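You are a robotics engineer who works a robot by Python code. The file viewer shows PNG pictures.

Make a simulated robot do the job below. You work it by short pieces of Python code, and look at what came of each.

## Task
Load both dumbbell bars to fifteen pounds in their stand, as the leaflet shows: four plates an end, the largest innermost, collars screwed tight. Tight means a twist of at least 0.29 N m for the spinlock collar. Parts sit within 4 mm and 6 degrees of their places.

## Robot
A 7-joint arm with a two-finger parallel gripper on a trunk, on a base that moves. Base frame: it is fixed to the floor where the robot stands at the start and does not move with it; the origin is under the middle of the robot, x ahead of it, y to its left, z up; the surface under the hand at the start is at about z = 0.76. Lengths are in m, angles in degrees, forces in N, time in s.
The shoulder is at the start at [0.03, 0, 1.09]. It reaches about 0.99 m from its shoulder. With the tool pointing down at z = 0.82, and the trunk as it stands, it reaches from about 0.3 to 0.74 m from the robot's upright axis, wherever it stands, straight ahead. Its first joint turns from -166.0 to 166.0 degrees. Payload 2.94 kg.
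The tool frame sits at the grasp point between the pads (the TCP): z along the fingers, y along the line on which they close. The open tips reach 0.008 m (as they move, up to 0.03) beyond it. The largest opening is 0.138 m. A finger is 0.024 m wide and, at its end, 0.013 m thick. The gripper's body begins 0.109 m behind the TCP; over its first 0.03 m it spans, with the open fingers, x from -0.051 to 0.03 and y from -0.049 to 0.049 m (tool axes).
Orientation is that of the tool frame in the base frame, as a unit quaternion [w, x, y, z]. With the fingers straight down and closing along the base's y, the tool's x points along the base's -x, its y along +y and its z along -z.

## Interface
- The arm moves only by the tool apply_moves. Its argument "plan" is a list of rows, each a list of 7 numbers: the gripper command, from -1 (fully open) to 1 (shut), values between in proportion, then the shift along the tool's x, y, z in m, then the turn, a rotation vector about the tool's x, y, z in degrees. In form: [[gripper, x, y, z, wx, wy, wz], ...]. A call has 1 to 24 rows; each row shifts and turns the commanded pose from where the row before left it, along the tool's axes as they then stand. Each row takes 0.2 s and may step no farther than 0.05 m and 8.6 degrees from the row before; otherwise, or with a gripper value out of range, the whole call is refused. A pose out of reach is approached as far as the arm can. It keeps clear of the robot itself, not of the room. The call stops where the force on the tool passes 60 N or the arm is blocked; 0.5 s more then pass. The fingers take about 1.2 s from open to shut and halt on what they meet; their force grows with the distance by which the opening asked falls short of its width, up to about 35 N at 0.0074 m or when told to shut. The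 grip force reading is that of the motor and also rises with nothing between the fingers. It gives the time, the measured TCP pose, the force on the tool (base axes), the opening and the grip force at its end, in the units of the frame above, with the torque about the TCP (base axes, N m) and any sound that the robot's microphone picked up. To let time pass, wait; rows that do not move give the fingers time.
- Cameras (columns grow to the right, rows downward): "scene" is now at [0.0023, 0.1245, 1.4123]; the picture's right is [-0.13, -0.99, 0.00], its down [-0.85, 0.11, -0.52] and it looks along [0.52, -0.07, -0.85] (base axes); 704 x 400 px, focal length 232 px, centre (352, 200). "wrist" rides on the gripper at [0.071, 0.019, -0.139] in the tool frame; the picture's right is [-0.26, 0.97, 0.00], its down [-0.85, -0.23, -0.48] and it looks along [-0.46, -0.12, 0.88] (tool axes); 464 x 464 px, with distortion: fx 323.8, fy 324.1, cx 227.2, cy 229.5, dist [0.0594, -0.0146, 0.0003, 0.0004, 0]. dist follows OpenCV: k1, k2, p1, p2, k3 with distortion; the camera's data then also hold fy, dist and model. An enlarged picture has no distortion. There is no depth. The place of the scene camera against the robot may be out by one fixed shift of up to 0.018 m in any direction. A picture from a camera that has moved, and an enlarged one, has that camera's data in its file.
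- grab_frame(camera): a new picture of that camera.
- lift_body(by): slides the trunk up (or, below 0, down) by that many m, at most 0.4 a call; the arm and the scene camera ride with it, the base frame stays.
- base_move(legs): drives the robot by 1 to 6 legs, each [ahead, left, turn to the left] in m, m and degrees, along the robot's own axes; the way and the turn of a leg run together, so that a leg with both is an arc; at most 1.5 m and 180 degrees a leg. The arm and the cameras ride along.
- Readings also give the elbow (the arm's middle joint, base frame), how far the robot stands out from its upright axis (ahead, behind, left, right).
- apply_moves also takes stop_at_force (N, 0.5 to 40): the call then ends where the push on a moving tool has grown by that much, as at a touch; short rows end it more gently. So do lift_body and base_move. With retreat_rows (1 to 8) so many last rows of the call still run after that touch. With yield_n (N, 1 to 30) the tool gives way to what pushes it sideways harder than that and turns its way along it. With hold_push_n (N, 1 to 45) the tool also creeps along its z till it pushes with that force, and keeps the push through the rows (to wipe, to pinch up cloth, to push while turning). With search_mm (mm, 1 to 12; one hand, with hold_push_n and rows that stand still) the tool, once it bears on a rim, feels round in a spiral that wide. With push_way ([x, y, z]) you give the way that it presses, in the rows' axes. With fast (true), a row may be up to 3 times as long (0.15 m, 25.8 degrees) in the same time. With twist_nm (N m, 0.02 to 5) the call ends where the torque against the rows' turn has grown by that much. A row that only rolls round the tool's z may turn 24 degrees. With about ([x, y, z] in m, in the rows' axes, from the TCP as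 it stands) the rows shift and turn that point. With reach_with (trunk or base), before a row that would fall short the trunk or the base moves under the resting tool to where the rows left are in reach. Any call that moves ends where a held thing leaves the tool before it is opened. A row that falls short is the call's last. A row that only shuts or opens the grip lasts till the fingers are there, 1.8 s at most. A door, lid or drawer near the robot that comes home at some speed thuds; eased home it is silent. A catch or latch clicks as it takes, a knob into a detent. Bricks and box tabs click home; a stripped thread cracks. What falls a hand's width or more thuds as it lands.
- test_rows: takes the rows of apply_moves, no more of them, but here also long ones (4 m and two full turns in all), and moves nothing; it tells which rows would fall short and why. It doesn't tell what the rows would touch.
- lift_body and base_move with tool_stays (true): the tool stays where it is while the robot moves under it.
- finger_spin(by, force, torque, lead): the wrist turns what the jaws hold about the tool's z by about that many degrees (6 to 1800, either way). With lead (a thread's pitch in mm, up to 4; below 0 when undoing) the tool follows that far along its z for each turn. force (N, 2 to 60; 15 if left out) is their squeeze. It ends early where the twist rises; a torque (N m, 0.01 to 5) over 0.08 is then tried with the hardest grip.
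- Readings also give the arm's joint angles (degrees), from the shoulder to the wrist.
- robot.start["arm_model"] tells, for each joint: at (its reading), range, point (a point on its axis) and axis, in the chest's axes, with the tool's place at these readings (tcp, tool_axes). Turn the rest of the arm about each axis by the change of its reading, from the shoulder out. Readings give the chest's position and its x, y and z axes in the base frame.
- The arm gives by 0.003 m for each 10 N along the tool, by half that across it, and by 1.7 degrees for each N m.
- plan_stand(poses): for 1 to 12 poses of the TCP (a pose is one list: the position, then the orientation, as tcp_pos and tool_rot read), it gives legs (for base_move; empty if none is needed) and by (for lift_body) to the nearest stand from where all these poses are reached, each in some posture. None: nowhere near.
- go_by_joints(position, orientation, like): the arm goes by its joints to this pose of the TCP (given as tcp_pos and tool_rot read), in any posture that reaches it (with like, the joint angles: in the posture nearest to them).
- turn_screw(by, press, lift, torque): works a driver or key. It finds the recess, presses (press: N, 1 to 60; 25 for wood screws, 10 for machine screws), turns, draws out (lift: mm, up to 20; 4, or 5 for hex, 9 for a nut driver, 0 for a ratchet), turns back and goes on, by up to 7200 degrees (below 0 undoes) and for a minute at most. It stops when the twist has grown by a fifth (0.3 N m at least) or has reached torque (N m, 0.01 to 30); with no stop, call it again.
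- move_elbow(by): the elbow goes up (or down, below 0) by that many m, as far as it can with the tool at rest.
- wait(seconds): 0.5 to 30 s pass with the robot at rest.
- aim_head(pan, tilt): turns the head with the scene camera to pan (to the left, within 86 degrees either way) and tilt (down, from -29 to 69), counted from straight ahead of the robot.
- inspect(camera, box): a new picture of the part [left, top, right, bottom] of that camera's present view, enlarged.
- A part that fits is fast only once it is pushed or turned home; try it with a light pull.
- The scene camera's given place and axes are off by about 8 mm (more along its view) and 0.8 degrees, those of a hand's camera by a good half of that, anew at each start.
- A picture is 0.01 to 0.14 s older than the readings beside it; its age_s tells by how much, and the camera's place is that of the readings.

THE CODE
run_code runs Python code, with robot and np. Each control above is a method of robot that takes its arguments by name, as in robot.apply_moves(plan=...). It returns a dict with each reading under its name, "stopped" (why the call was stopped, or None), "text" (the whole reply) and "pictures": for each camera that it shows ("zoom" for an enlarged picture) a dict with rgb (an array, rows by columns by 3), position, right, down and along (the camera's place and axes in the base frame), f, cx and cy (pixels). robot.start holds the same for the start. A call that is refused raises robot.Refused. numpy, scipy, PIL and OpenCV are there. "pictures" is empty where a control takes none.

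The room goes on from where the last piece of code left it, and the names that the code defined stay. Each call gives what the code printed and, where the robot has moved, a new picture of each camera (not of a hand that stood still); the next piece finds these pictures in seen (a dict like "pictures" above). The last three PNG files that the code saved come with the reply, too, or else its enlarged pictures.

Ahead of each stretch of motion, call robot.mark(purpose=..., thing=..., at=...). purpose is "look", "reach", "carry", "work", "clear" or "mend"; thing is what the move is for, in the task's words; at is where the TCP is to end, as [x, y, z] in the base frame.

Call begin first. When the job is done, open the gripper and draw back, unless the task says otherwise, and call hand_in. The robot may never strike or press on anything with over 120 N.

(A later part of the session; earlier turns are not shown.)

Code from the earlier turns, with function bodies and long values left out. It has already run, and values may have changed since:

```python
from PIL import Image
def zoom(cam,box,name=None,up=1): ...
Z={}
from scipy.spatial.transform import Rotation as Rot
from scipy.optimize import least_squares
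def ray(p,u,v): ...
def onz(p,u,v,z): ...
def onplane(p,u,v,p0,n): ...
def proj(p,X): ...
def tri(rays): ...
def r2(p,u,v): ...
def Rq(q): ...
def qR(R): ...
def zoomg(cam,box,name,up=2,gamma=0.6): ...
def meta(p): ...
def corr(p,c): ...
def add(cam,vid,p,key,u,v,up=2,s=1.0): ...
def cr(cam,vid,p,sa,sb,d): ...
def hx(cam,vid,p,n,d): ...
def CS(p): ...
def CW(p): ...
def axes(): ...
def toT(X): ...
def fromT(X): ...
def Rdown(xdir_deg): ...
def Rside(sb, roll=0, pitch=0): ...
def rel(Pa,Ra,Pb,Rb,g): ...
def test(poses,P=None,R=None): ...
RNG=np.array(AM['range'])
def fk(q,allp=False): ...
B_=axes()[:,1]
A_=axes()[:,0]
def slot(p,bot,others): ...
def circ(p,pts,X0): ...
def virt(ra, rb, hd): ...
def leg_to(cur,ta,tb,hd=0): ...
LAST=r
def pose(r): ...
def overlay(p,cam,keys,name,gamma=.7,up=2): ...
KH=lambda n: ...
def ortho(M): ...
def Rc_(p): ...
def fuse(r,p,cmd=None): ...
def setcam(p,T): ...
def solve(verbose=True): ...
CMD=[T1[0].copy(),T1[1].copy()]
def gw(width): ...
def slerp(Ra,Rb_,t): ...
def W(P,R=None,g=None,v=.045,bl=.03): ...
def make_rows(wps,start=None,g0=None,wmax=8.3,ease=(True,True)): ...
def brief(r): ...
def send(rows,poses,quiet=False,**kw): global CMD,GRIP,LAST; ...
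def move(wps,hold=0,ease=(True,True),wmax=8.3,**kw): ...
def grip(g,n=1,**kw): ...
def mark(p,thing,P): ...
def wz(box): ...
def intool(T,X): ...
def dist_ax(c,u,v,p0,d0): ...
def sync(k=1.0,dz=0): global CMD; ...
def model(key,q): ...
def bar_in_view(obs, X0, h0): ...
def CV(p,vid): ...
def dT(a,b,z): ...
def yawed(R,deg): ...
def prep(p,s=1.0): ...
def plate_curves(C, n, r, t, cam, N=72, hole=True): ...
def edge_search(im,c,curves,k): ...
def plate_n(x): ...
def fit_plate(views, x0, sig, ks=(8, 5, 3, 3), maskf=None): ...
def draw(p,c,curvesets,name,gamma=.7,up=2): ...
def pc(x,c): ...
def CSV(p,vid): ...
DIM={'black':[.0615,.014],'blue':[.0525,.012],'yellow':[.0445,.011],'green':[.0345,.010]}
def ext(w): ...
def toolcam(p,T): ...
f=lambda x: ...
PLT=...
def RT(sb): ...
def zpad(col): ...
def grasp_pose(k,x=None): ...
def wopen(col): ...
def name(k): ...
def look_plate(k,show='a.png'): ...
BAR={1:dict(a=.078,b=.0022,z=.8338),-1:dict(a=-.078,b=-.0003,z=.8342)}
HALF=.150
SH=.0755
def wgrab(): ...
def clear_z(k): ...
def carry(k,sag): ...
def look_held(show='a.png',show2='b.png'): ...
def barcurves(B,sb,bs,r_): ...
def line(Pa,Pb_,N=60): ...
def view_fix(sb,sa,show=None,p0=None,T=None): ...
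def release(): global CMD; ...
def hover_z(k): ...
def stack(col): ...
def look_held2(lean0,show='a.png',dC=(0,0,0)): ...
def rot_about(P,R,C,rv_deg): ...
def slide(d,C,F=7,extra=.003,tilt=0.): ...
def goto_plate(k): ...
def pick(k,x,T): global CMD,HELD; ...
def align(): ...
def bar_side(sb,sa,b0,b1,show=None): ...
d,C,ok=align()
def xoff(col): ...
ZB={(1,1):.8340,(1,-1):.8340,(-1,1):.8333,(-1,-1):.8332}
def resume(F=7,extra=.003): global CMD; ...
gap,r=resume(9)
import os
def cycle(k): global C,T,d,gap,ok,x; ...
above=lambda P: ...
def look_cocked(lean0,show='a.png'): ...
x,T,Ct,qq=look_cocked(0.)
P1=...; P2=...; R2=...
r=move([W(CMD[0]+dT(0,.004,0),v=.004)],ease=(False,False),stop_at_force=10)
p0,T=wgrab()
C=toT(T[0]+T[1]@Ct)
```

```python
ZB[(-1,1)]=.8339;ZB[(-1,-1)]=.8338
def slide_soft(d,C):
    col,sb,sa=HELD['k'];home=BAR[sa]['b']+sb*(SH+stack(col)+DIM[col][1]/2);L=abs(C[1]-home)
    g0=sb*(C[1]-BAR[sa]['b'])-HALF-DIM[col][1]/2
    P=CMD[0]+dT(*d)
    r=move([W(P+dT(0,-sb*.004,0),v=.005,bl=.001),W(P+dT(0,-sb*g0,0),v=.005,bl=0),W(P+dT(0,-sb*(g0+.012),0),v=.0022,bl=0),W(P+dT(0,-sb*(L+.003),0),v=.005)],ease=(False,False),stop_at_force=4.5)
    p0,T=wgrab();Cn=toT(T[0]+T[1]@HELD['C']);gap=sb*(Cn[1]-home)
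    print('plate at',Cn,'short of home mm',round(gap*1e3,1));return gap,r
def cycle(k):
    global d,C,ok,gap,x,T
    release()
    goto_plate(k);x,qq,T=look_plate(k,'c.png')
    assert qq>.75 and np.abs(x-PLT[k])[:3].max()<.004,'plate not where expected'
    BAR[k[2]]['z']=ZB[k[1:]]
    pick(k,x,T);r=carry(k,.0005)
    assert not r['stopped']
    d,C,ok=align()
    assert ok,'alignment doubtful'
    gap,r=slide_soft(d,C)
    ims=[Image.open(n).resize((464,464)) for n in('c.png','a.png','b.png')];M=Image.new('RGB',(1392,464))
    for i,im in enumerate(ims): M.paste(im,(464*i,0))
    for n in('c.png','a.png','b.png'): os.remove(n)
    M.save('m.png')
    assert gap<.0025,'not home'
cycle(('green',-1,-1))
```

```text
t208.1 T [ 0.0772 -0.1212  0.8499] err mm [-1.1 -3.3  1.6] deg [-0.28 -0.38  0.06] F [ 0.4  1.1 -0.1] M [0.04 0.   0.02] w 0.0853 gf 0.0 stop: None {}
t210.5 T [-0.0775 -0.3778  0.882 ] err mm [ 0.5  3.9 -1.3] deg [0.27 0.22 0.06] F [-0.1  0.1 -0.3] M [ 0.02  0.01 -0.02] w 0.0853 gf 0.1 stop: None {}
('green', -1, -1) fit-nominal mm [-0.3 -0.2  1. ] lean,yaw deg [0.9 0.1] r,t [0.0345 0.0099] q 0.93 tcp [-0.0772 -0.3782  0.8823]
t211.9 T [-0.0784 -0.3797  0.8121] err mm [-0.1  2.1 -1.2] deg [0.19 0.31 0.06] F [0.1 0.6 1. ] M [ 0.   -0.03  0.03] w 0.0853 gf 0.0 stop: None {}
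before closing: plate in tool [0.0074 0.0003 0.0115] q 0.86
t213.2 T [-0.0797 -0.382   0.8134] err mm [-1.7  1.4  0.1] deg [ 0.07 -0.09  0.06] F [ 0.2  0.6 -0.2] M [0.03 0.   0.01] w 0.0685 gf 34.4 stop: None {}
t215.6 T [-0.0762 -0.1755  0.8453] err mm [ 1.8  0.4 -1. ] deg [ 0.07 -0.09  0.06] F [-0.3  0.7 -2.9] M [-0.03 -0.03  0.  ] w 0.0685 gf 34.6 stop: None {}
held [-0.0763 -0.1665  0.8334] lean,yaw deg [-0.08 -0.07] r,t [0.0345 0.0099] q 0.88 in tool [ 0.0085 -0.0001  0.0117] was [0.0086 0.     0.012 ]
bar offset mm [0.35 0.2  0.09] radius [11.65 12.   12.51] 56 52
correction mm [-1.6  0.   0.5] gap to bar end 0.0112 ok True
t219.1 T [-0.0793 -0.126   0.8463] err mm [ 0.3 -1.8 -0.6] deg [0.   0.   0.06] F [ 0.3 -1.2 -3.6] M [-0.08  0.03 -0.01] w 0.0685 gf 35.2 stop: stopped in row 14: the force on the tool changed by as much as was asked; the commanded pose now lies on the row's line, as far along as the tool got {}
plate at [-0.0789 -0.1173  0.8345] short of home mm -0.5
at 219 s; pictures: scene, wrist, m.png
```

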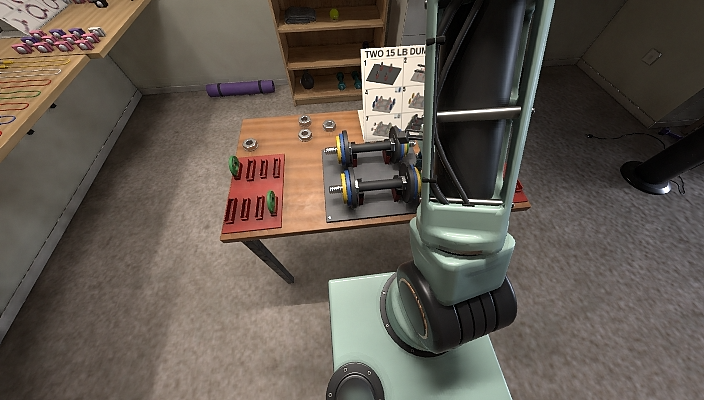

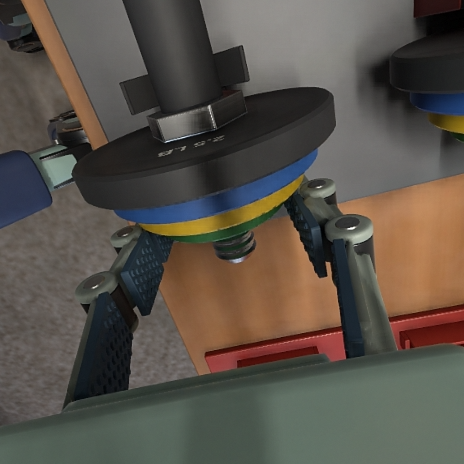

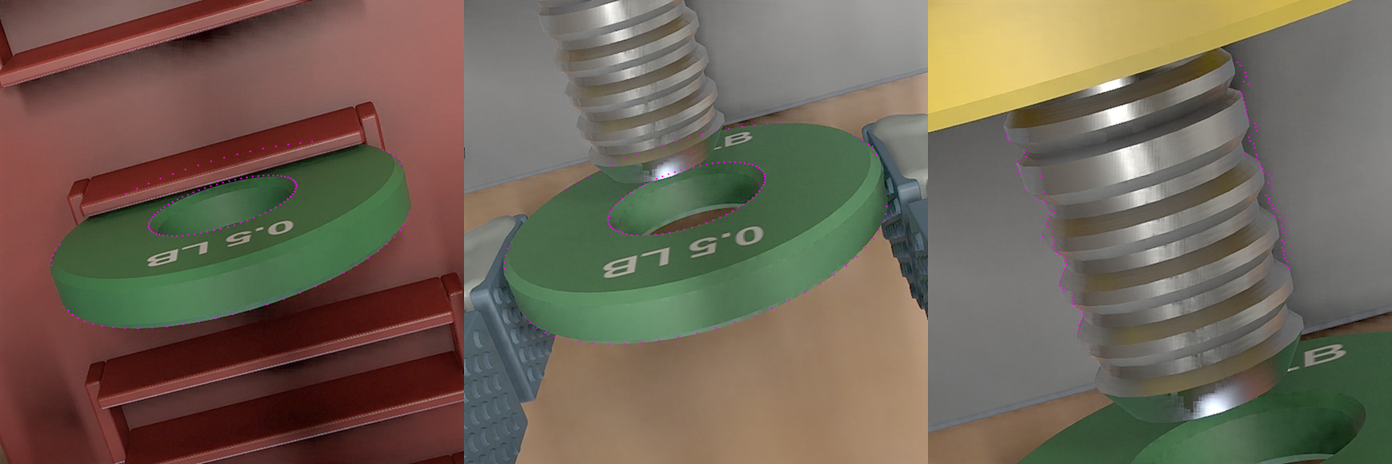

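```python
ZB[(1,1)]=.8344
cycle(('green',1,-1))
```

```text
t219.9 T [-0.0792 -0.126   0.8463] err mm [ 0.4 -1.9 -0.6] deg [0.   0.   0.06] F [ 0.5 -0.6  0.1] M [-0.04 -0.   -0.01] w 0.0853 gf 0.1 stop: None {}
t225.9 T [-0.0785  0.3384  0.884 ] err mm [-0.5  0.5  0.7] deg [0.03 0.32 0.06] F [-0.1  0.3 -0.1] M [-0.01 -0.03  0.02] w 0.0853 gf 0.1 stop: None {}
('green', 1, -1) fit-nominal mm [-0.1  0.8  1.2] lean,yaw deg [ 0.3 -0. ] r,t [0.0346 0.0094] q 0.91 tcp [-0.0787  0.3388  0.8839]
t227.2 T [-0.0776  0.3378  0.8116] err mm [ 0.5 -0.9 -1.7] deg [0.03 0.32 0.06] F [-0.3 -0.1 -0.5] M [-0.01 -0.01  0.02] w 0.0853 gf 0.1 stop: None {}
before closing: plate in tool [0.0083 0.0005 0.0115] q 0.95
t228.5 T [-0.0771  0.3381  0.8118] err mm [ 1.  -0.7 -1.5] deg [-0.03 -0.32  0.22] F [-0.  -0.2 -0.5] M [-0.01  0.04 -0.03] w 0.0689 gf 34.2 stop: None {}
t230.7 T [-0.0789  0.1753  0.846 ] err mm [-0.9  0.3 -0.8] deg [ 0.06 -0.25  0.22] F [ 0.1 -0.2 -2. ] M [ 0.02 -0.02 -0.01] w 0.0689 gf 34.5 stop: None {}
held [-0.079   0.1667  0.8351] lean,yaw deg [ 0.   -0.04] r,t [0.0345 0.0098] q 0.92 in tool [ 0.0085 -0.0001  0.0114] was [0.0083 0.     0.012 ]
bar offset mm [-0.89 -0.87 -0.95] radius [11.39 12.08 12.35] 57 56
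correction mm [ 0.1  0.  -0.7] gap to bar end 0.012 ok True
t234.3 T [-0.0779  0.1256  0.8457] err mm [ 0.   3.1 -0.4] deg [ 0.06 -0.25  0.22] F [ 0.3  0.5 -2.2] M [ 0.06 -0.05  0.01] w 0.0689 gf 34.1 stop: stopped in row 14: the force on the tool changed by as much as was asked; the commanded pose now lies on the row's line, as far along as the tool got {}
plate at [-0.0779  0.1168  0.834 ] short of home mm -0.4
at 234 s; pictures: scene, wrist, m.png
```

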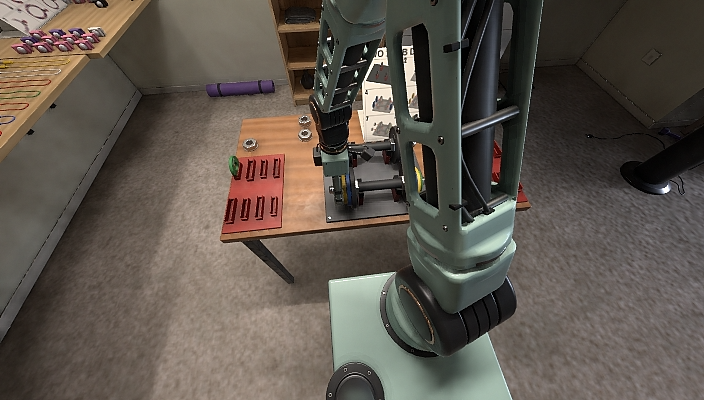

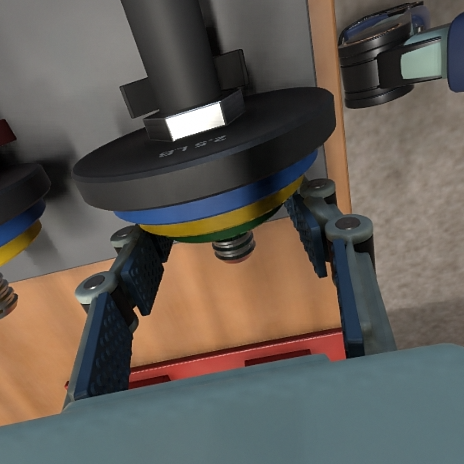

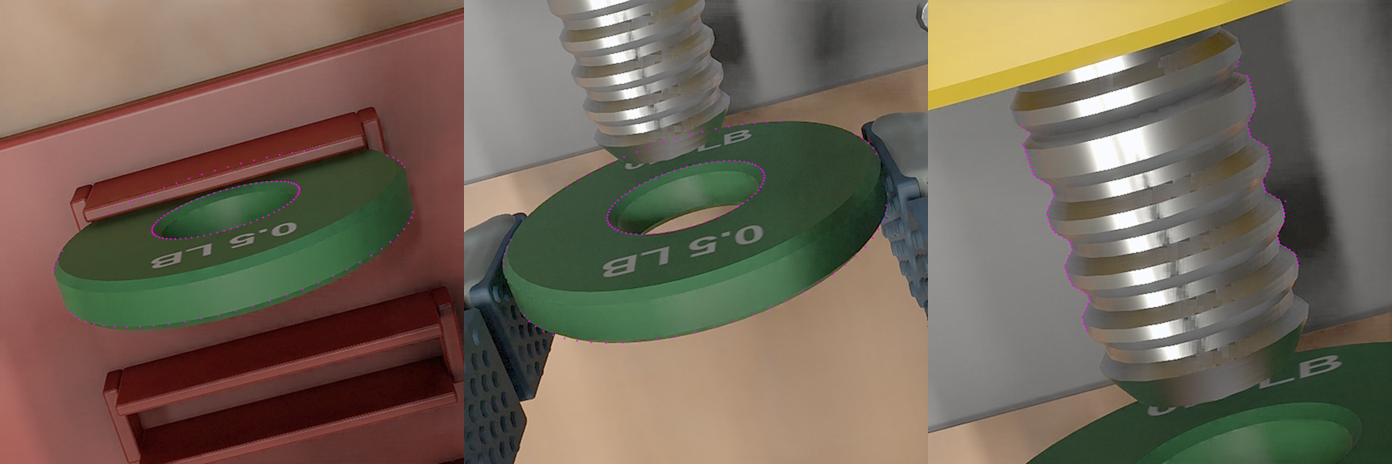

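```python
k=('green',1,1)
release()
goto_plate(k);x,qq,T=look_plate(k,'c.png')
Z['col1']=wz([0,90,140,230]);Z['col1full']=setcam(robot.grab_frame(camera='wrist')['pictures']['wrist'],T)
assert qq>.75 and np.abs(x-PLT[k])[:3].max()<.004,'plate not where expected'
BAR[k[2]]['z']=ZB[k[1:]]
pick(k,x,T);r=carry(k,.0005)
assert not r['stopped']
d,C,ok=align()
assert ok,'alignment doubtful'
gap,r=slide_soft(d,C)
for n in('c.png','a.png','b.png'): os.remove(n)
overlay(Z['col1'],'w',[],'a.png');overlay(Z['col1full'],'w',[],'b.png')
```

```text
t234.9 T [-0.0778  0.1257  0.8458] err mm [ 0.1  3.2 -0.3] deg [ 0.13 -0.34 -0.1 ] F [ 0.5 -0.3  0.7] M [-0.02 -0.02  0.01] w 0.0851 gf 0.0 stop: None {}
t237.8 T [0.0764 0.4675 0.8834] err mm [-1.6 -1.8  0.1] deg [-0.07  0.09  0.06] F [ 0.4 -0.1 -0.5] M [-0.03  0.02  0.03] w 0.0851 gf 0.1 stop: None {}
('green', 1, 1) fit-nominal mm [-0.   1.2  0.5] lean,yaw deg [-0.7  0. ] r,t [0.0346 0.01  ] q 0.9 tcp [0.0766 0.4672 0.8834]
t239.3 T [0.078  0.4711 0.8112] err mm [ 0.1  0.6 -2.1] deg [0.09 0.07 0.06] F [ 0.1  0.5 -1.2] M [ 0.01  0.01 -0.02] w 0.0851 gf 0.0 stop: None {}
before closing: plate in tool [0.0086 0.0002 0.0109] q 0.88
t240.4 T [0.078  0.4712 0.8112] err mm [-0.   0.7 -2.1] deg [0.02 0.16 0.06] F [-0.4 -0.   0.1] M [0.02 0.03 0.03] w 0.0688 gf 34.6 stop: None {}
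t243.3 T [0.0778 0.1778 0.8467] err mm [-0.2  0.   0.4] deg [-0.16  0.02  0.06] F [-0.7  0.6 -2.1] M [ 0.04 -0.02 -0.01] w 0.0688 gf 34.6 stop: None {}
held [0.0777 0.1689 0.8358] lean,yaw deg [-0.34  0.02] r,t [0.0345 0.0098] q 0.95 in tool [ 0.0089 -0.      0.0106] was [0.0086 0.     0.0114]
bar offset mm [-0.35 -0.17 -0.15] radius [11.88 12.33 12.45] 54 50
correction mm [ 0.1  0.  -1.2] gap to bar end 0.0116 ok True
t246.4 T [0.0782 0.128  0.8433] err mm [ 0.   2.4 -1.8] deg [-0.02 -0.16  0.06] F [ 0.3  2.2 -2. ] M [-0.02  0.02 -0.03] w 0.0688 gf 34.4 stop: None {}
plate at [0.0777 0.1189 0.8327] short of home mm -0.8
at 246 s; pictures: scene, wrist, a.png, b.png
```

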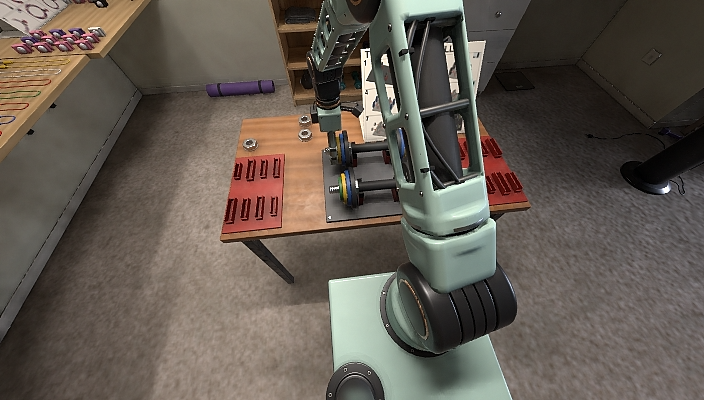

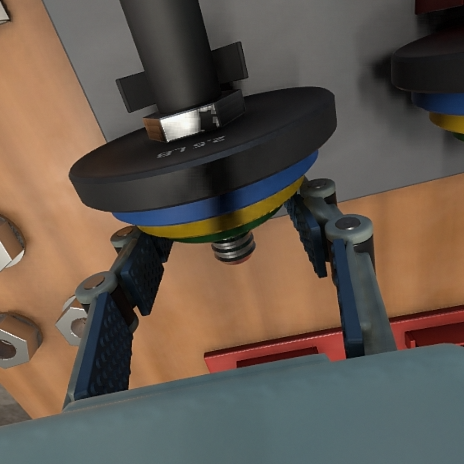

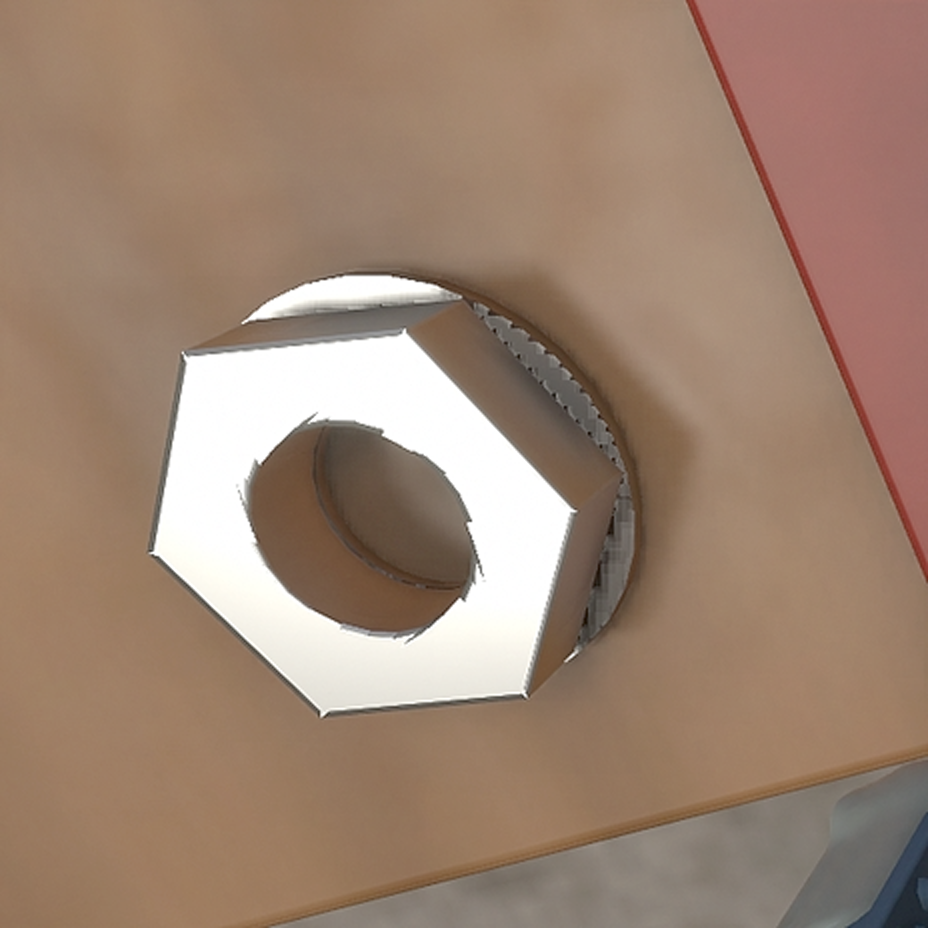

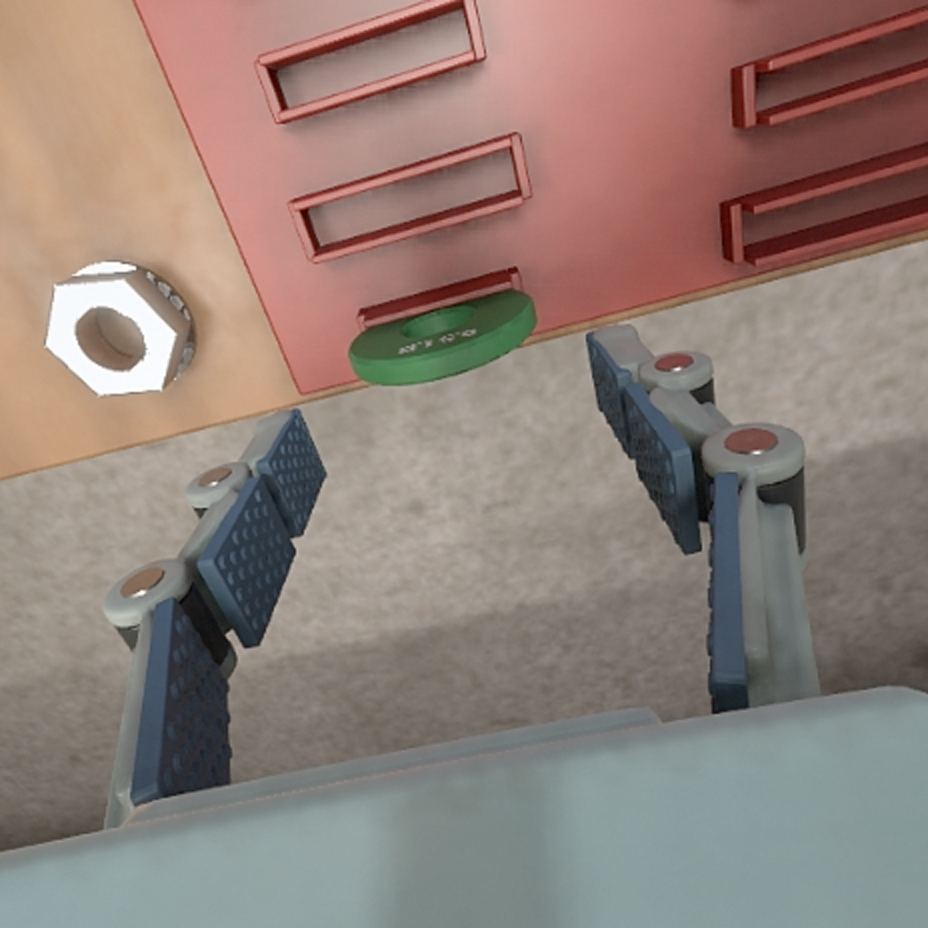

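```python
c1=CW(Z['col1']);cN=CSV(Z['N'],0)
top=[(184,352),(407,330),(575,511),(528,697),(322,716),(149,552)]
for z in (.778,.781,.784):
    P=np.array([toT(onz(c1,u/2,v/2,z)) for u,v in top]);cc=P.mean(0);print(z,cc,np.linalg.norm(P-cc,axis=1),np.degrees(np.arctan2(P[:,1]-cc[1],P[:,0]-cc[0])).round(1))
    print('  scene',[toT(onz(cN,u/2,v/2,z))[:2] for u,v in [(229,543),(303,567),(293,643),(141,587)]],P[:,:2].round(4).tolist())
def vert(c,top_uv,ztop,low_uv):
    X=onz(c,top_uv[0]/2,top_uv[1]/2,ztop);o,d=ray(c,low_uv[0]/2,low_uv[1]/2)
    t=np.linalg.lstsq(d[:2,None],(X-o)[:2],rcond=None)[0][0];return (o+t*d)[2]-ztop
print('hex height',[vert(c1,a,.781,b) for a,b in [((184,352),(243,321)),((407,330),(466,297)),((575,511),(624,472)),((528,697),(581,652))]])
print('scene',vert(cN,(1161,262),.781,(1168,294)),vert(cN,(1161,262),.781,(1170,305)),vert(cN,(886,244),.781,(894,278)),vert(cN,(886,244),.781,(897,288)))
Z['c2']=zoom('scene',[290,110,340,145]);overlay(Z['c2'],'s',[],'a.png')
Z['c3']=zoom('scene',[325,135,375,205]);overlay(Z['c3'],'s',[],'b.png')
```

```text
0.778 [0.2083 0.4368 0.778 ] [0.0264 0.0265 0.0262 0.0265 0.0264 0.0265] [ -69.8 -129.9  170.3  110.5   50.3   -9.7]
  scene [array([0.2336, 0.4317]), array([0.2175, 0.4114]), array([0.1904, 0.4157]), array([0.2252, 0.4568])] [[0.2174, 0.412], [0.1913, 0.4164], [0.1825, 0.4412], [0.1991, 0.4616], [0.2252, 0.4571], [0.2344, 0.4323]]
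0.781 [0.2065 0.4362 0.781 ] [0.0261 0.0262 0.0259 0.0262 0.0261 0.0262] [ -69.8 -129.9  170.3  110.5   50.3   -9.7]
  scene [array([0.2308, 0.4304]), array([0.2148, 0.4102]), array([0.1878, 0.4145]), array([0.2224, 0.4554])] [[0.2155, 0.4117], [0.1897, 0.4162], [0.181, 0.4406], [0.1974, 0.4608], [0.2232, 0.4563], [0.2323, 0.4318]]
0.784 [0.2047 0.4357 0.784 ] [0.0258 0.0259 0.0256 0.0259 0.0258 0.0259] [ -69.8 -129.9  170.3  110.5   50.3   -9.7]
  scene [array([0.228 , 0.4291]), array([0.2121, 0.4091]), array([0.1852, 0.4133]), array([0.2196, 0.454 ])] [[0.2136, 0.4115], [0.1881, 0.4159], [0.1795, 0.44], [0.1957, 0.46], [0.2212, 0.4556], [0.2302, 0.4314]]
hex height [np.float64(-0.013974899434058718), np.float64(-0.016611581518489182), np.float64(-0.01643035258860548), np.float64(-0.016613159969998903)]
scene -0.0146293944751974 -0.01971901815642574 -0.01498501729506152 -0.019562943597664195
at 246 s; pictures: a.png, b.png
```

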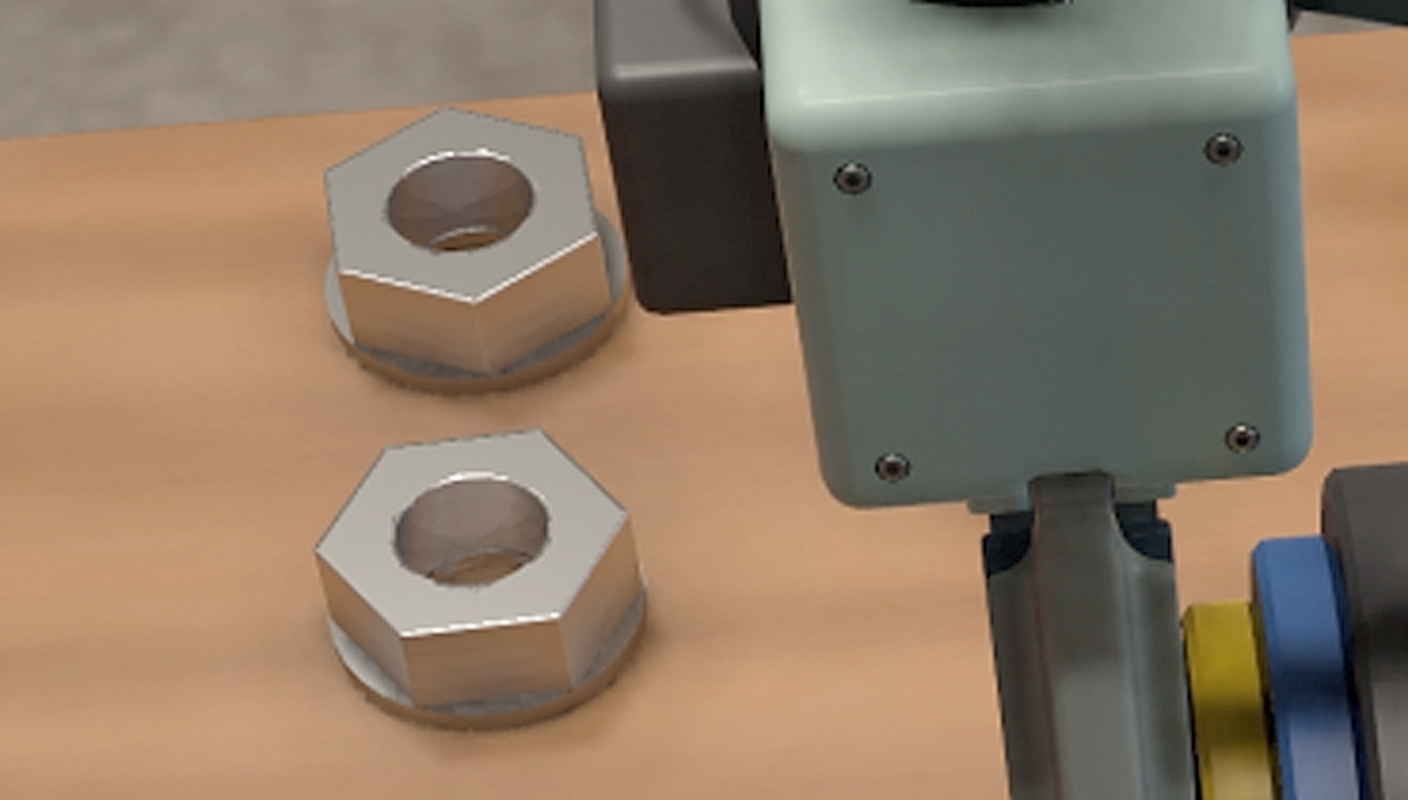

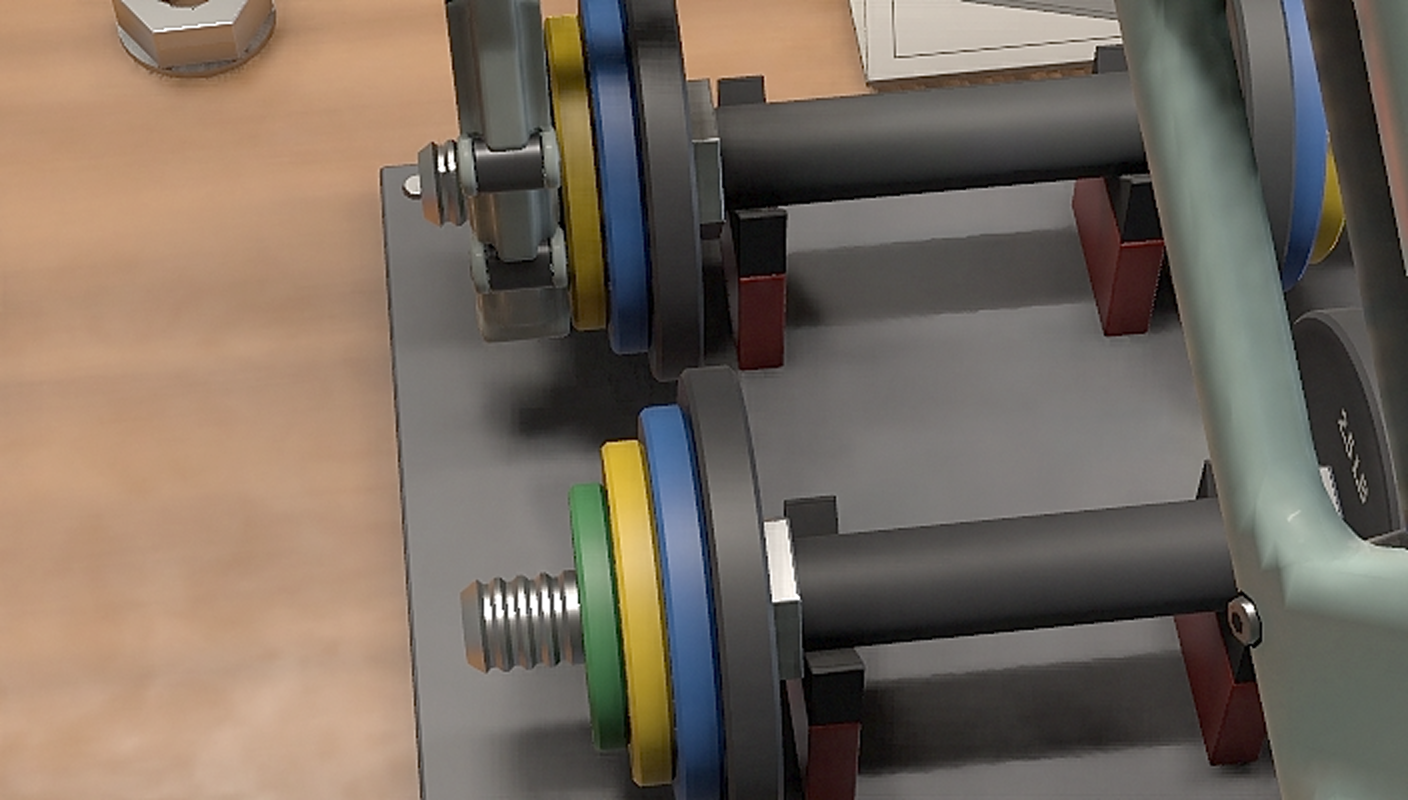

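```python
c=CS(seen['scene'])
Z['legL']=zoom('scene',[215,225,320,300]);overlay(Z['legL'],'s',[],'a.png')
Z['hand']=zoom('scene',[280,20,400,170]);overlay(Z['hand'],'s',[],'b.png')
c0=CSV(robot.start['pictures']['scene'],0)
print('left leg foot',toT(onz(c,291,283,0.)),toT(onz(c0,292,317,0.)))
def collar_fit(c,pts,z=.778):
    P=np.array([toT(onz(c,u/2,v/2,z)) for u,v in pts]);cc=P.mean(0);an=np.arctan2(P[:,1]-cc[1],P[:,0]-cc[0])
    return cc,np.degrees(np.angle(np.exp(6j*an).mean())/6),np.linalg.norm(P-cc,axis=1).mean()
print(collar_fit(CS(Z['c2']),[(447,106),(583,137),(597,235),(475,302),(340,271),(325,174)]))
print(collar_fit(CS(Z['c2']),[(385,449),(540,430),(628,512),(558,616),(401,635),(315,551)]))
print(collar_fit(cN,[(847,133),(924,139),(945,196),(886,244),(806,238),(786,181)]))
print(collar_fit(cN,[(1139,159),(1219,146),(1272,191),(1243,249),(1161,262),(1108,217)]))
print(collar_fit(c1,top))
print(LAST['text'])
```

```text
left leg foot [-0.1369  0.4509  0.    ] [-0.1399  0.4459  0.    ]
(array([0.3166, 0.2303, 0.778 ]), np.float64(5.088958642990333), np.float64(0.026259782762194987))
(array([0.2336, 0.2294, 0.778 ]), np.float64(-26.851025499034222), np.float64(0.02617851222257131))
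(array([0.3162, 0.2303, 0.778 ]), np.float64(4.859148939112165), np.float64(0.026562155225120995))
(array([0.276 , 0.1324, 0.778 ]), np.float64(25.08792374697503), np.float64(0.026565357527679398))
(array([0.2083, 0.4368, 0.778 ]), np.float64(-9.72132105479639), np.float64(0.026421706873067666))
clock: 246.4
tcp_pos: [0.4242, 0.1763, 0.8433]
tool_rot: [-0.001, 0.775, -0.632, 0.001]
contact_force: [-0.1, 2.2, -2.0]
ft_torque: [-0.02, 0.02, -0.03]
grip_width: 0.0688
finger_force: 34.4
joint angles: [-11.2, 40.3, 4.0, 96.1, -3.7, 43.7, -72.9]
elbow: [0.1906, 0.0477, 1.3458]
joints allow a turn about the tool's z of: [290.0, -140.0]
trunk travel left (down, up): [-0.313, 0.141]
robot x, y, heading: [-0.0758, -0.0604, 11.7]
stands out: [0.596, 0.283, 0.283, 0.283]
chest position: [-0.0781, -0.0604, 1.0926]
chest axes: [[0.9788, 0.2046, -0.0001], [-0.2046, 0.9788, -0.0001], [0.0001, 0.0002, 1.0]]
head pan, tilt: [-7.3, 58.6]
at 246 s; pictures: a.png, b.png
```

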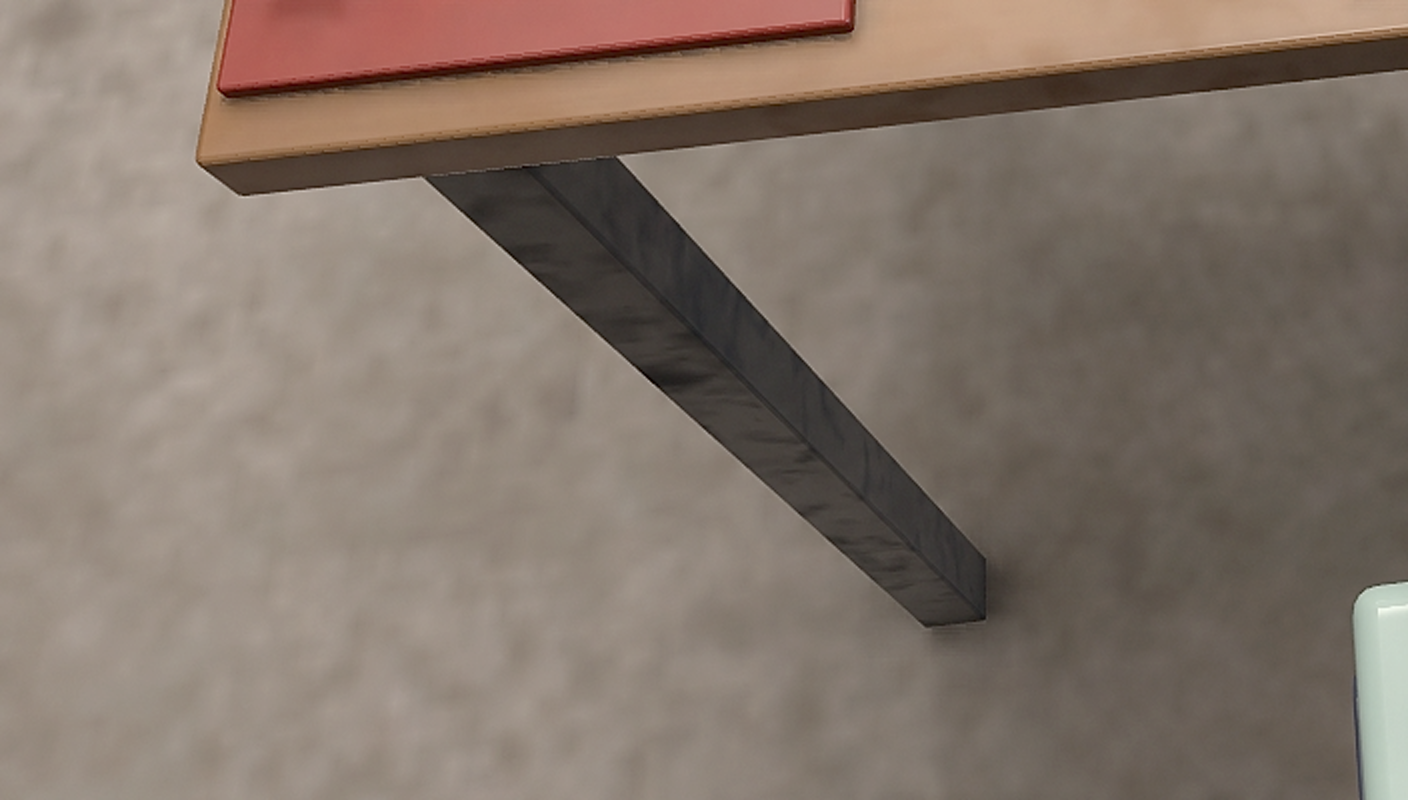

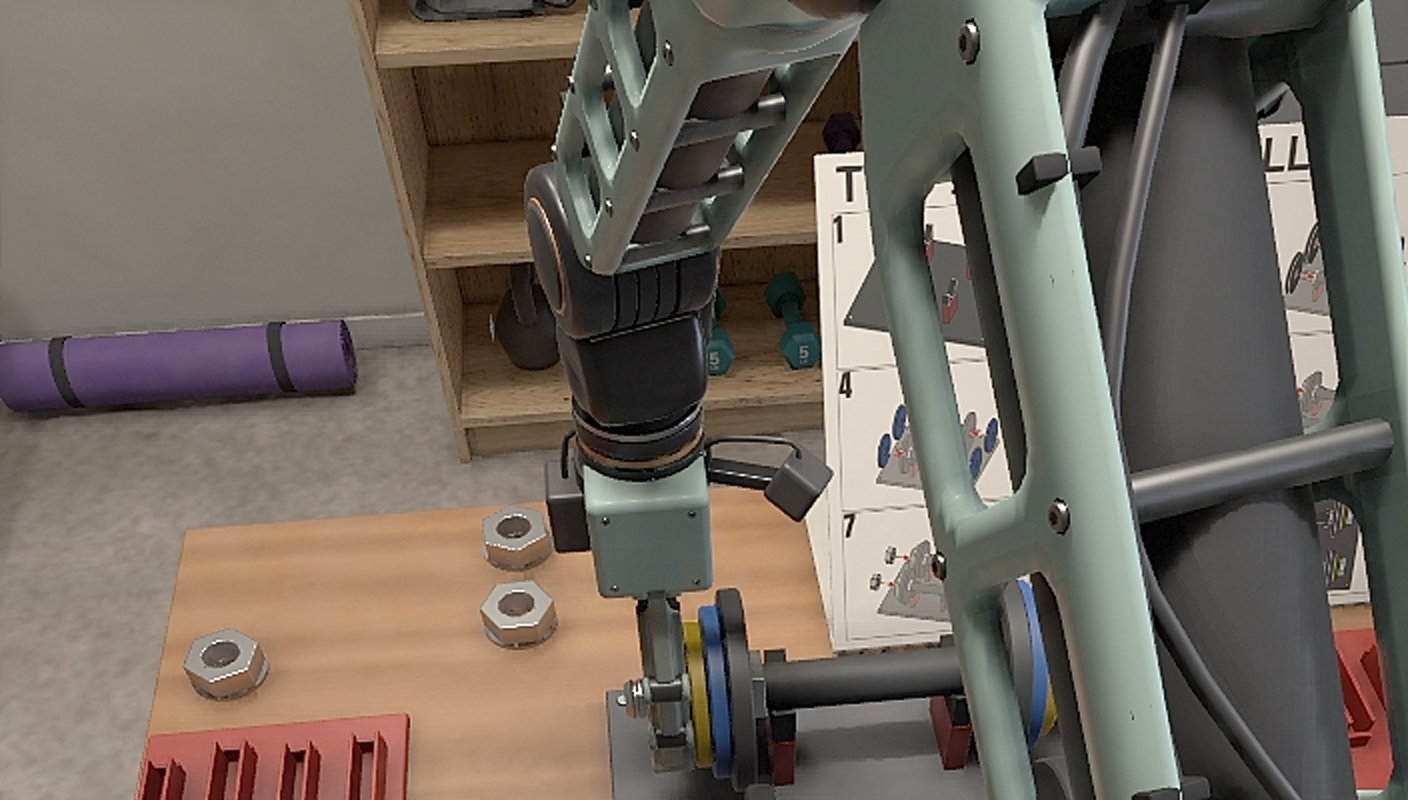

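```python
p0,T=wgrab();ch=CS(Z['hand'])
for y,pts in [(.033,[(800,521),(833,475),(797,443),(764,487)]),(.049,[(598,597),(713,590),(710,500),(585,505)]),(.02,[(555,552),(545,465)]),(0,[(575,440),(703,440),(556,330),(713,320),(527,190)])]:
    print(y,[intool(T,onplane(ch,u/2,v/2,T[0]+T[1][:,1]*y,T[1][:,1])).round(3)[[0,2]] for u,v in pts])
COL={'C1':(.2083,.4368,-9.7),'C2':(.2336,.2294,-26.9),'C3':(.3164,.2303,5.),'C4':(.276,.1324,25.1)}
GAM=27.
def grip_geom(gam):
    # collar top-centre (outer face) in the tool frame, and the collar's axis n (outer face -> flange)
    g=np.radians(gam);n=np.array([np.sin(g),0,np.cos(g)]);tip=np.array([0,0,.031])
    depth=.0145-.012*np.sin(g)      # depth of the tip's middle under the outer face
    m=np.array([np.cos(g),0,-np.sin(g)])
    return tip-depth*n+m*.003,n
def collar_pose(sb,sa,bo,phi,gam=None,Ct=None,aa=None,zz=None):
    # tool pose (table frame) with the collar's outer face at |b|=bo; phi>0 leans the hand toward +a
    gam=GAM if gam is None else gam;g=np.radians(gam);f=np.radians(phi)
    n=np.array([0,-sb,0.]);u=np.array([np.sin(f),0,np.cos(f)])
    z=np.cos(g)*n-np.sin(g)*u;x=np.cos(g)*u+np.sin(g)*n;R=np.c_[x,np.cross(z,x),z]
    Ct=grip_geom(gam)[0] if Ct is None else Ct
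    return np.array([sa*.078 if aa is None else aa,sb*bo,.834 if zz is None else zz])-R@Ct,R
def pick_pose(c,lam,gam=None):
    gam=GAM if gam is None else gam;g=np.radians(gam);l=np.radians(lam)
    n=np.array([0,0,-1.]);u=np.array([np.cos(l),np.sin(l),0])
    z=np.cos(g)*n-np.sin(g)*u;x=np.cos(g)*u+np.sin(g)*n;R=np.c_[x,np.cross(z,x),z]
    return np.array([c[0],c[1],.778])-R@grip_geom(gam)[0],R
def ik(P,R,q0,wq=None):
    mid=RNG.mean(1);half=(RNG[:,1]-RNG[:,0])/2
    def f(q):
        p,Rr=fk(q);return np.r_[(p-P)*1000,np.degrees(Rot.from_matrix(Rr@R.T).as_rotvec())*5,(q-q0)*.003,.3*((q-mid)/half)**7,q[2]*.002]
    r=least_squares(f,np.clip(q0,RNG[:,0]+.1,RNG[:,1]-.1),bounds=(RNG[:,0],RNG[:,1]),max_nfev=40);return r.x,np.linalg.norm(r.fun[:6])
def to_chest(P,R,st):
    Rz=Rot.from_euler('z',st[2],degrees=True).as_matrix();return Rz.T@(P-[st[0],st[1],st[3]]),Rz.T@R
qn=np.array([0,35,0,90,0,50,0.])
for st,sb,cols in [((-.46,.30,0,1.09),1,[('C1',170.3),('C3',185)]),((-.46,-.26,0,1.09),-1,[('C2',213.1),('C4',205.1)])]:
    for sa in(1,-1):
        q=qn+[0,0,0,0,sb*-50,20,sb*-60]
        for phi in(0,-70,0,55):
            q,e=ik(*to_chest(*collar_pose(sb,sa,.17,phi),st),q);print(st,sa,phi,q.round(0),round(e,2),'elbow z',(fk(q,True)[2][3][2]+st[3]).round(2))
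    for c_,lam in cols:
        q,e=ik(*to_chest(*pick_pose(COL[c_],lam),st),qn);print(c_,q.round(0),round(e,2))
```

```text
0.033 [array([ 0.076, -0.142]), array([ 0.092, -0.168]), array([ 0.074, -0.188]), array([ 0.058, -0.165])]
0.049 [array([-0.03 , -0.119]), array([ 0.029, -0.117]), array([ 0.03 , -0.172]), array([-0.029, -0.175])]
0.02 [array([-0.05 , -0.125]), array([-0.047, -0.177])]
0 [array([-0.032, -0.175]), array([ 0.031, -0.17 ]), array([-0.033, -0.232]), array([ 0.039, -0.232]), array([-0.035, -0.293])]
(-0.46, 0.3, 0, 1.09) 1 0 [-17.  57.  -4.  93. -62.  71. -31.] 0.0 elbow z 1.26
(-0.46, 0.3, 0, 1.09) 1 -70 [-42.  67. -25. 112. -81.  59.  66.] 0.0 elbow z 1.2
(-0.46, 0.3, 0, 1.09) 1 0 [-30.  60. -21.  93. -48.  62. -38.] 0.0 elbow z 1.24
(-0.46, 0.3, 0, 1.09) 1 55 [ -20.   79.  -16.   57.  -41.   96. -100.] 0.0 elbow z 1.13
(-0.46, 0.3, 0, 1.09) -1 0 [-21.  47.  -1. 124. -65.  66.  -9.] 0.0 elbow z 1.31
(-0.46, 0.3, 0, 1.09) -1 -70 [-52.  66. -18. 135. -80.  60.  88.] 0.01 elbow z 1.21
(-0.46, 0.3, 0, 1.09) -1 0 [-36.  49. -17. 124. -56.  56. -16.] 0.0 elbow z 1.3
(-0.46, 0.3, 0, 1.09) -1 55 [-21.  62.  -6.  99. -45.  84. -76.] 0.0 elbow z 1.23
C1 [-28.  50. -14.  94. -12.  13.  41.] 0.0
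C3 [ 12.  60.   8.  70.   0.  23. -15.] 0.0
(-0.46, -0.26, 0, 1.09) 1 0 [19. 58.  1. 90. 60. 75. 31.] 0.0 elbow z 1.25
(-0.46, -0.26, 0, 1.09) 1 -70 [ 44.  67.  22. 109.  76.  62. -62.] 0.01 elbow z 1.2
(-0.46, -0.26, 0, 1.09) 1 0 [29. 60. 14. 90. 50. 69. 36.] 0.01 elbow z 1.24
(-0.46, -0.26, 0, 1.09) 1 55 [ 23.  80.  16.  53.  39. 100. 100.] 0.0 elbow z 1.12
(-0.46, -0.26, 0, 1.09) -1 0 [ 25.  48.  -1. 121.  60.  69.  10.] 0.0 elbow z 1.31
(-0.46, -0.26, 0, 1.09) -1 -70 [ 57.  65.  18. 132.  71.  60. -81.] 0.01 elbow z 1.21
(-0.46, -0.26, 0, 1.09) -1 0 [ 34.  48.   8. 121.  55.  63.  14.] 0.0 elbow z 1.3
(-0.46, -0.26, 0, 1.09) -1 55 [22. 63.  2. 96. 44. 89. 74.] 0.0 elbow z 1.23
C2 [-37.  75.   2.  39.  -5.  39.   7.] 0.0
C4 [-30.  70.   0.  49.  -4.  34.   8.] 0.0
at 246 s; pictures: none, as the robot has not moved
```

```python
release()
r=move([W(CMD[0]+dT(0,.012,.02),v=.025,bl=.008),W(CMD[0]+dT(0,.035,.085),v=.04)])
def base_to(ta,tb,hd=0):
    global LAST,CMD
    Pb0=np.array(LAST['chest position']);Rb0=np.array(LAST['chest axes']).T
    cur=(LAST['robot x, y, heading'][0],LAST['robot x, y, heading'][1],np.degrees(np.arctan2(Rb0[1,0],Rb0[0,0])))
    leg=leg_to(cur,ta,tb,hd)
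    if abs(leg[2])<.6: leg[2]=0.
    r=robot.base_move(legs=[leg]);LAST=r
    p0,T=wgrab();CMD=[T[0].copy(),T[1].copy()];print(leg);brief(r);print('base at',toT(np.r_[r['robot x, y, heading'][:2],0]),r['robot x, y, heading'][2]);return r
Pg,Rg=pick_pose(COL['C1'],230.3)
mark('reach','spinlock collar',fromT(Pg))
r=base_to(-.465,.30)
```

```text
t247.0 T [0.0772 0.127  0.8434] err mm [-0.9  1.3 -1.7] deg [-0.02 -0.16  0.06] F [ 0.2  0.4 -0.5] M [-0.02 -0.03  0.01] w 0.0851 gf 0.1 stop: None {}
t248.5 T [0.0791 0.164  0.9287] err mm [1.7 1.9 0.3] deg [-0.02 -0.14  0.05] F [0.4 0.1 0.1] M [ 0.02 -0.    0.01] w 0.0851 gf 0.1 stop: None {}
[-0.0052399210573238885, 0.30383092377153487, 0.0]
t251.6 T [0.0707 0.4706 0.9295] err mm [-0.   0.6 -0.1] deg [-0.04 -0.03  0.02] F [-0.2 -0.3  0.2] M [-0.04  0.01 -0.03] w 0.0847 gf 0.1 stop: None {}
base at [-0.4691  0.3007  0.    ] 12.2
at 252 s; pictures: scene, wrist
```

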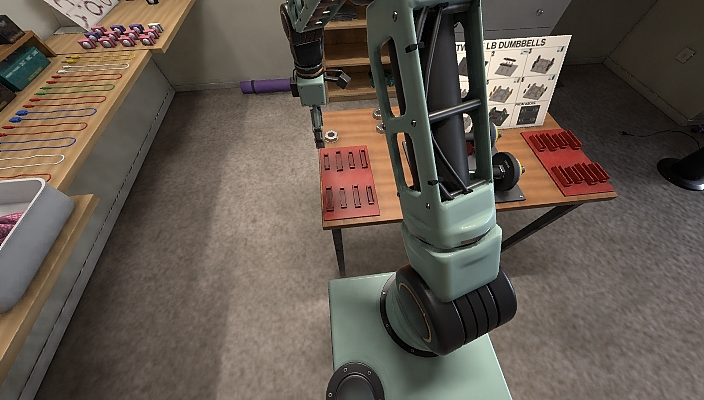

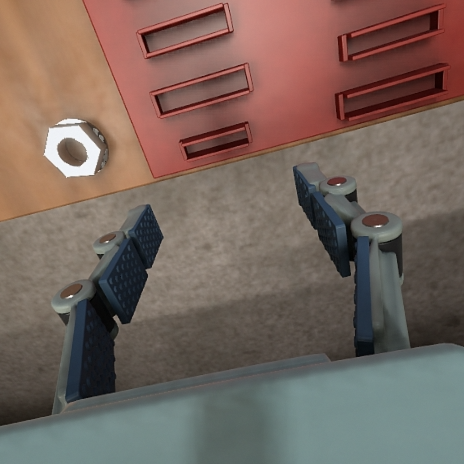

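```python
CR,CHH,CHT,CB=.0264,.0165,.020,.0128
def collar_curves(C,M,cam,bore=True):
    # C outer-face centre; M columns: corner direction, side, n (into the collar)
    e1,e2,n=M.T;out=[];V=[C+CR*(np.cos(i*np.pi/3)*e1+np.sin(i*np.pi/3)*e2) for i in range(7)]
    top_seen=(cam-C)@n<0
    def seg(a,b,vis,N=14):
        P=np.linspace(a,b,N);m=np.full(N,bool(vis));m[[0,1,-2,-1]]=False;return P,m
    fac=[((V[i]+V[i+1])/2-C)@(cam-(V[i]+V[i+1])/2)>0 for i in range(6)]
    for i in range(6): out.append(seg(V[i],V[i+1],top_seen or fac[i]))
    for i in range(6): out.append(seg(V[i],V[i]+n*CHH,fac[i] or fac[i-1],9))
    ph=np.linspace(0,2*np.pi,48,endpoint=False);U=np.outer(np.cos(ph),e1)+np.outer(np.sin(ph),e2)
    out.append((C+CB*U,np.full(48,bool(top_seen and bore))))
    Pf=C+n*CHT+CR*U;f=np.einsum('ij,ij->i',U,cam-Pf)/np.linalg.norm(cam-Pf,axis=1);out.append((Pf,f>.15))
    return out
def fit_collar(p,c,C0,M0,sig,ks=(12,7,4,3),maskf=None,show=None):
    im=prep(p);sig=np.array(sig,float);x=np.zeros(6)
    def cv(x):
        y=x*sig;cs=collar_curves(C0+M0@y[:3],M0@Rot.from_rotvec(y[3:]).as_matrix(),c['position'])
        return [(P,m&maskf(P)) for P,m in cs] if maskf else cs
    for kk in ks:
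        idx,Ps,Ns,Ws=edge_search(im,c,cv(x),kk)
        def f(d):
            cs=cv(d);P=np.array([cs[a][0][i] for a,i in idx]);return np.r_[d,np.einsum('ij,ij->i',proj(c,P)-Ps,Ns)*Ws/1.3]
        r=least_squares(f,x,loss='cauchy',f_scale=max(1,kk/4));x=r.x
    y=x*sig
    if show: draw(p,c,[cv(x)],show,gamma=.7)
    return C0+M0@y[:3],M0@Rot.from_rotvec(y[3:]).as_matrix(),float(np.mean(np.abs(r.fun[6:])<1.3))
def table_collar(c):
    h=np.radians(c[2]);e1=axes()@[np.cos(h),np.sin(h),0];n=np.array([0,0,-1.]);return fromT([c[0],c[1],.778]),np.c_[e1,np.cross(n,e1),n]
def wz_on(C,rad=.04):
    p0,T=wgrab();c0=CW(setcam(p0,T));uv=proj(c0,C)[0];s=rad*c0['f']/((C-c0['position'])@c0['along'])
    return wz([max(uv[0]-s,0),max(uv[1]-s,0),min(uv[0]+s,464),min(uv[1]+s,464)]),T
def look_collar(nm,show='a.png'):
    C0,M0=table_collar(COL[nm]);p,T=wz_on(C0+[0,0,-.008],.042)
    C,M,qq=fit_collar(p,CW(p),C0,M0,[.003,.003,.001,.003,.003,.04],show=show)
    Ct=toT(C);e=M[:,0]@axes();h=np.degrees(np.arctan2(e[1],e[0]));print(nm,Ct,round(h,1),'q',round(qq,2),'was',COL[nm]);return (Ct[0],Ct[1],h),Ct[2],qq,T
res=look_collar('C1')
def TB(PR): return fromT(PR[0]),axes()@PR[1]
Pg,Rg=TB(pick_pose(COL['C1'],230.3))
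seq=[(Pg+[0,0,.05],Rg),(Pg,Rg),(Pg+[0,0,.1],Rg),TB(collar_pose(1,1,.21,55)),TB(collar_pose(1,1,.17,55))]+[TB(collar_pose(1,1,.17,f)) for f in(25,-5,-35,-65,-35,-5,25,55)]
print(test(seq,*CMD))
```

```text
C1 [0.2112 0.4379 0.7711] -9.1 q 0.73 was (0.2083, 0.4368, -9.7)
every row is in reach
at 252 s; pictures: scene, wrist, a.png
```

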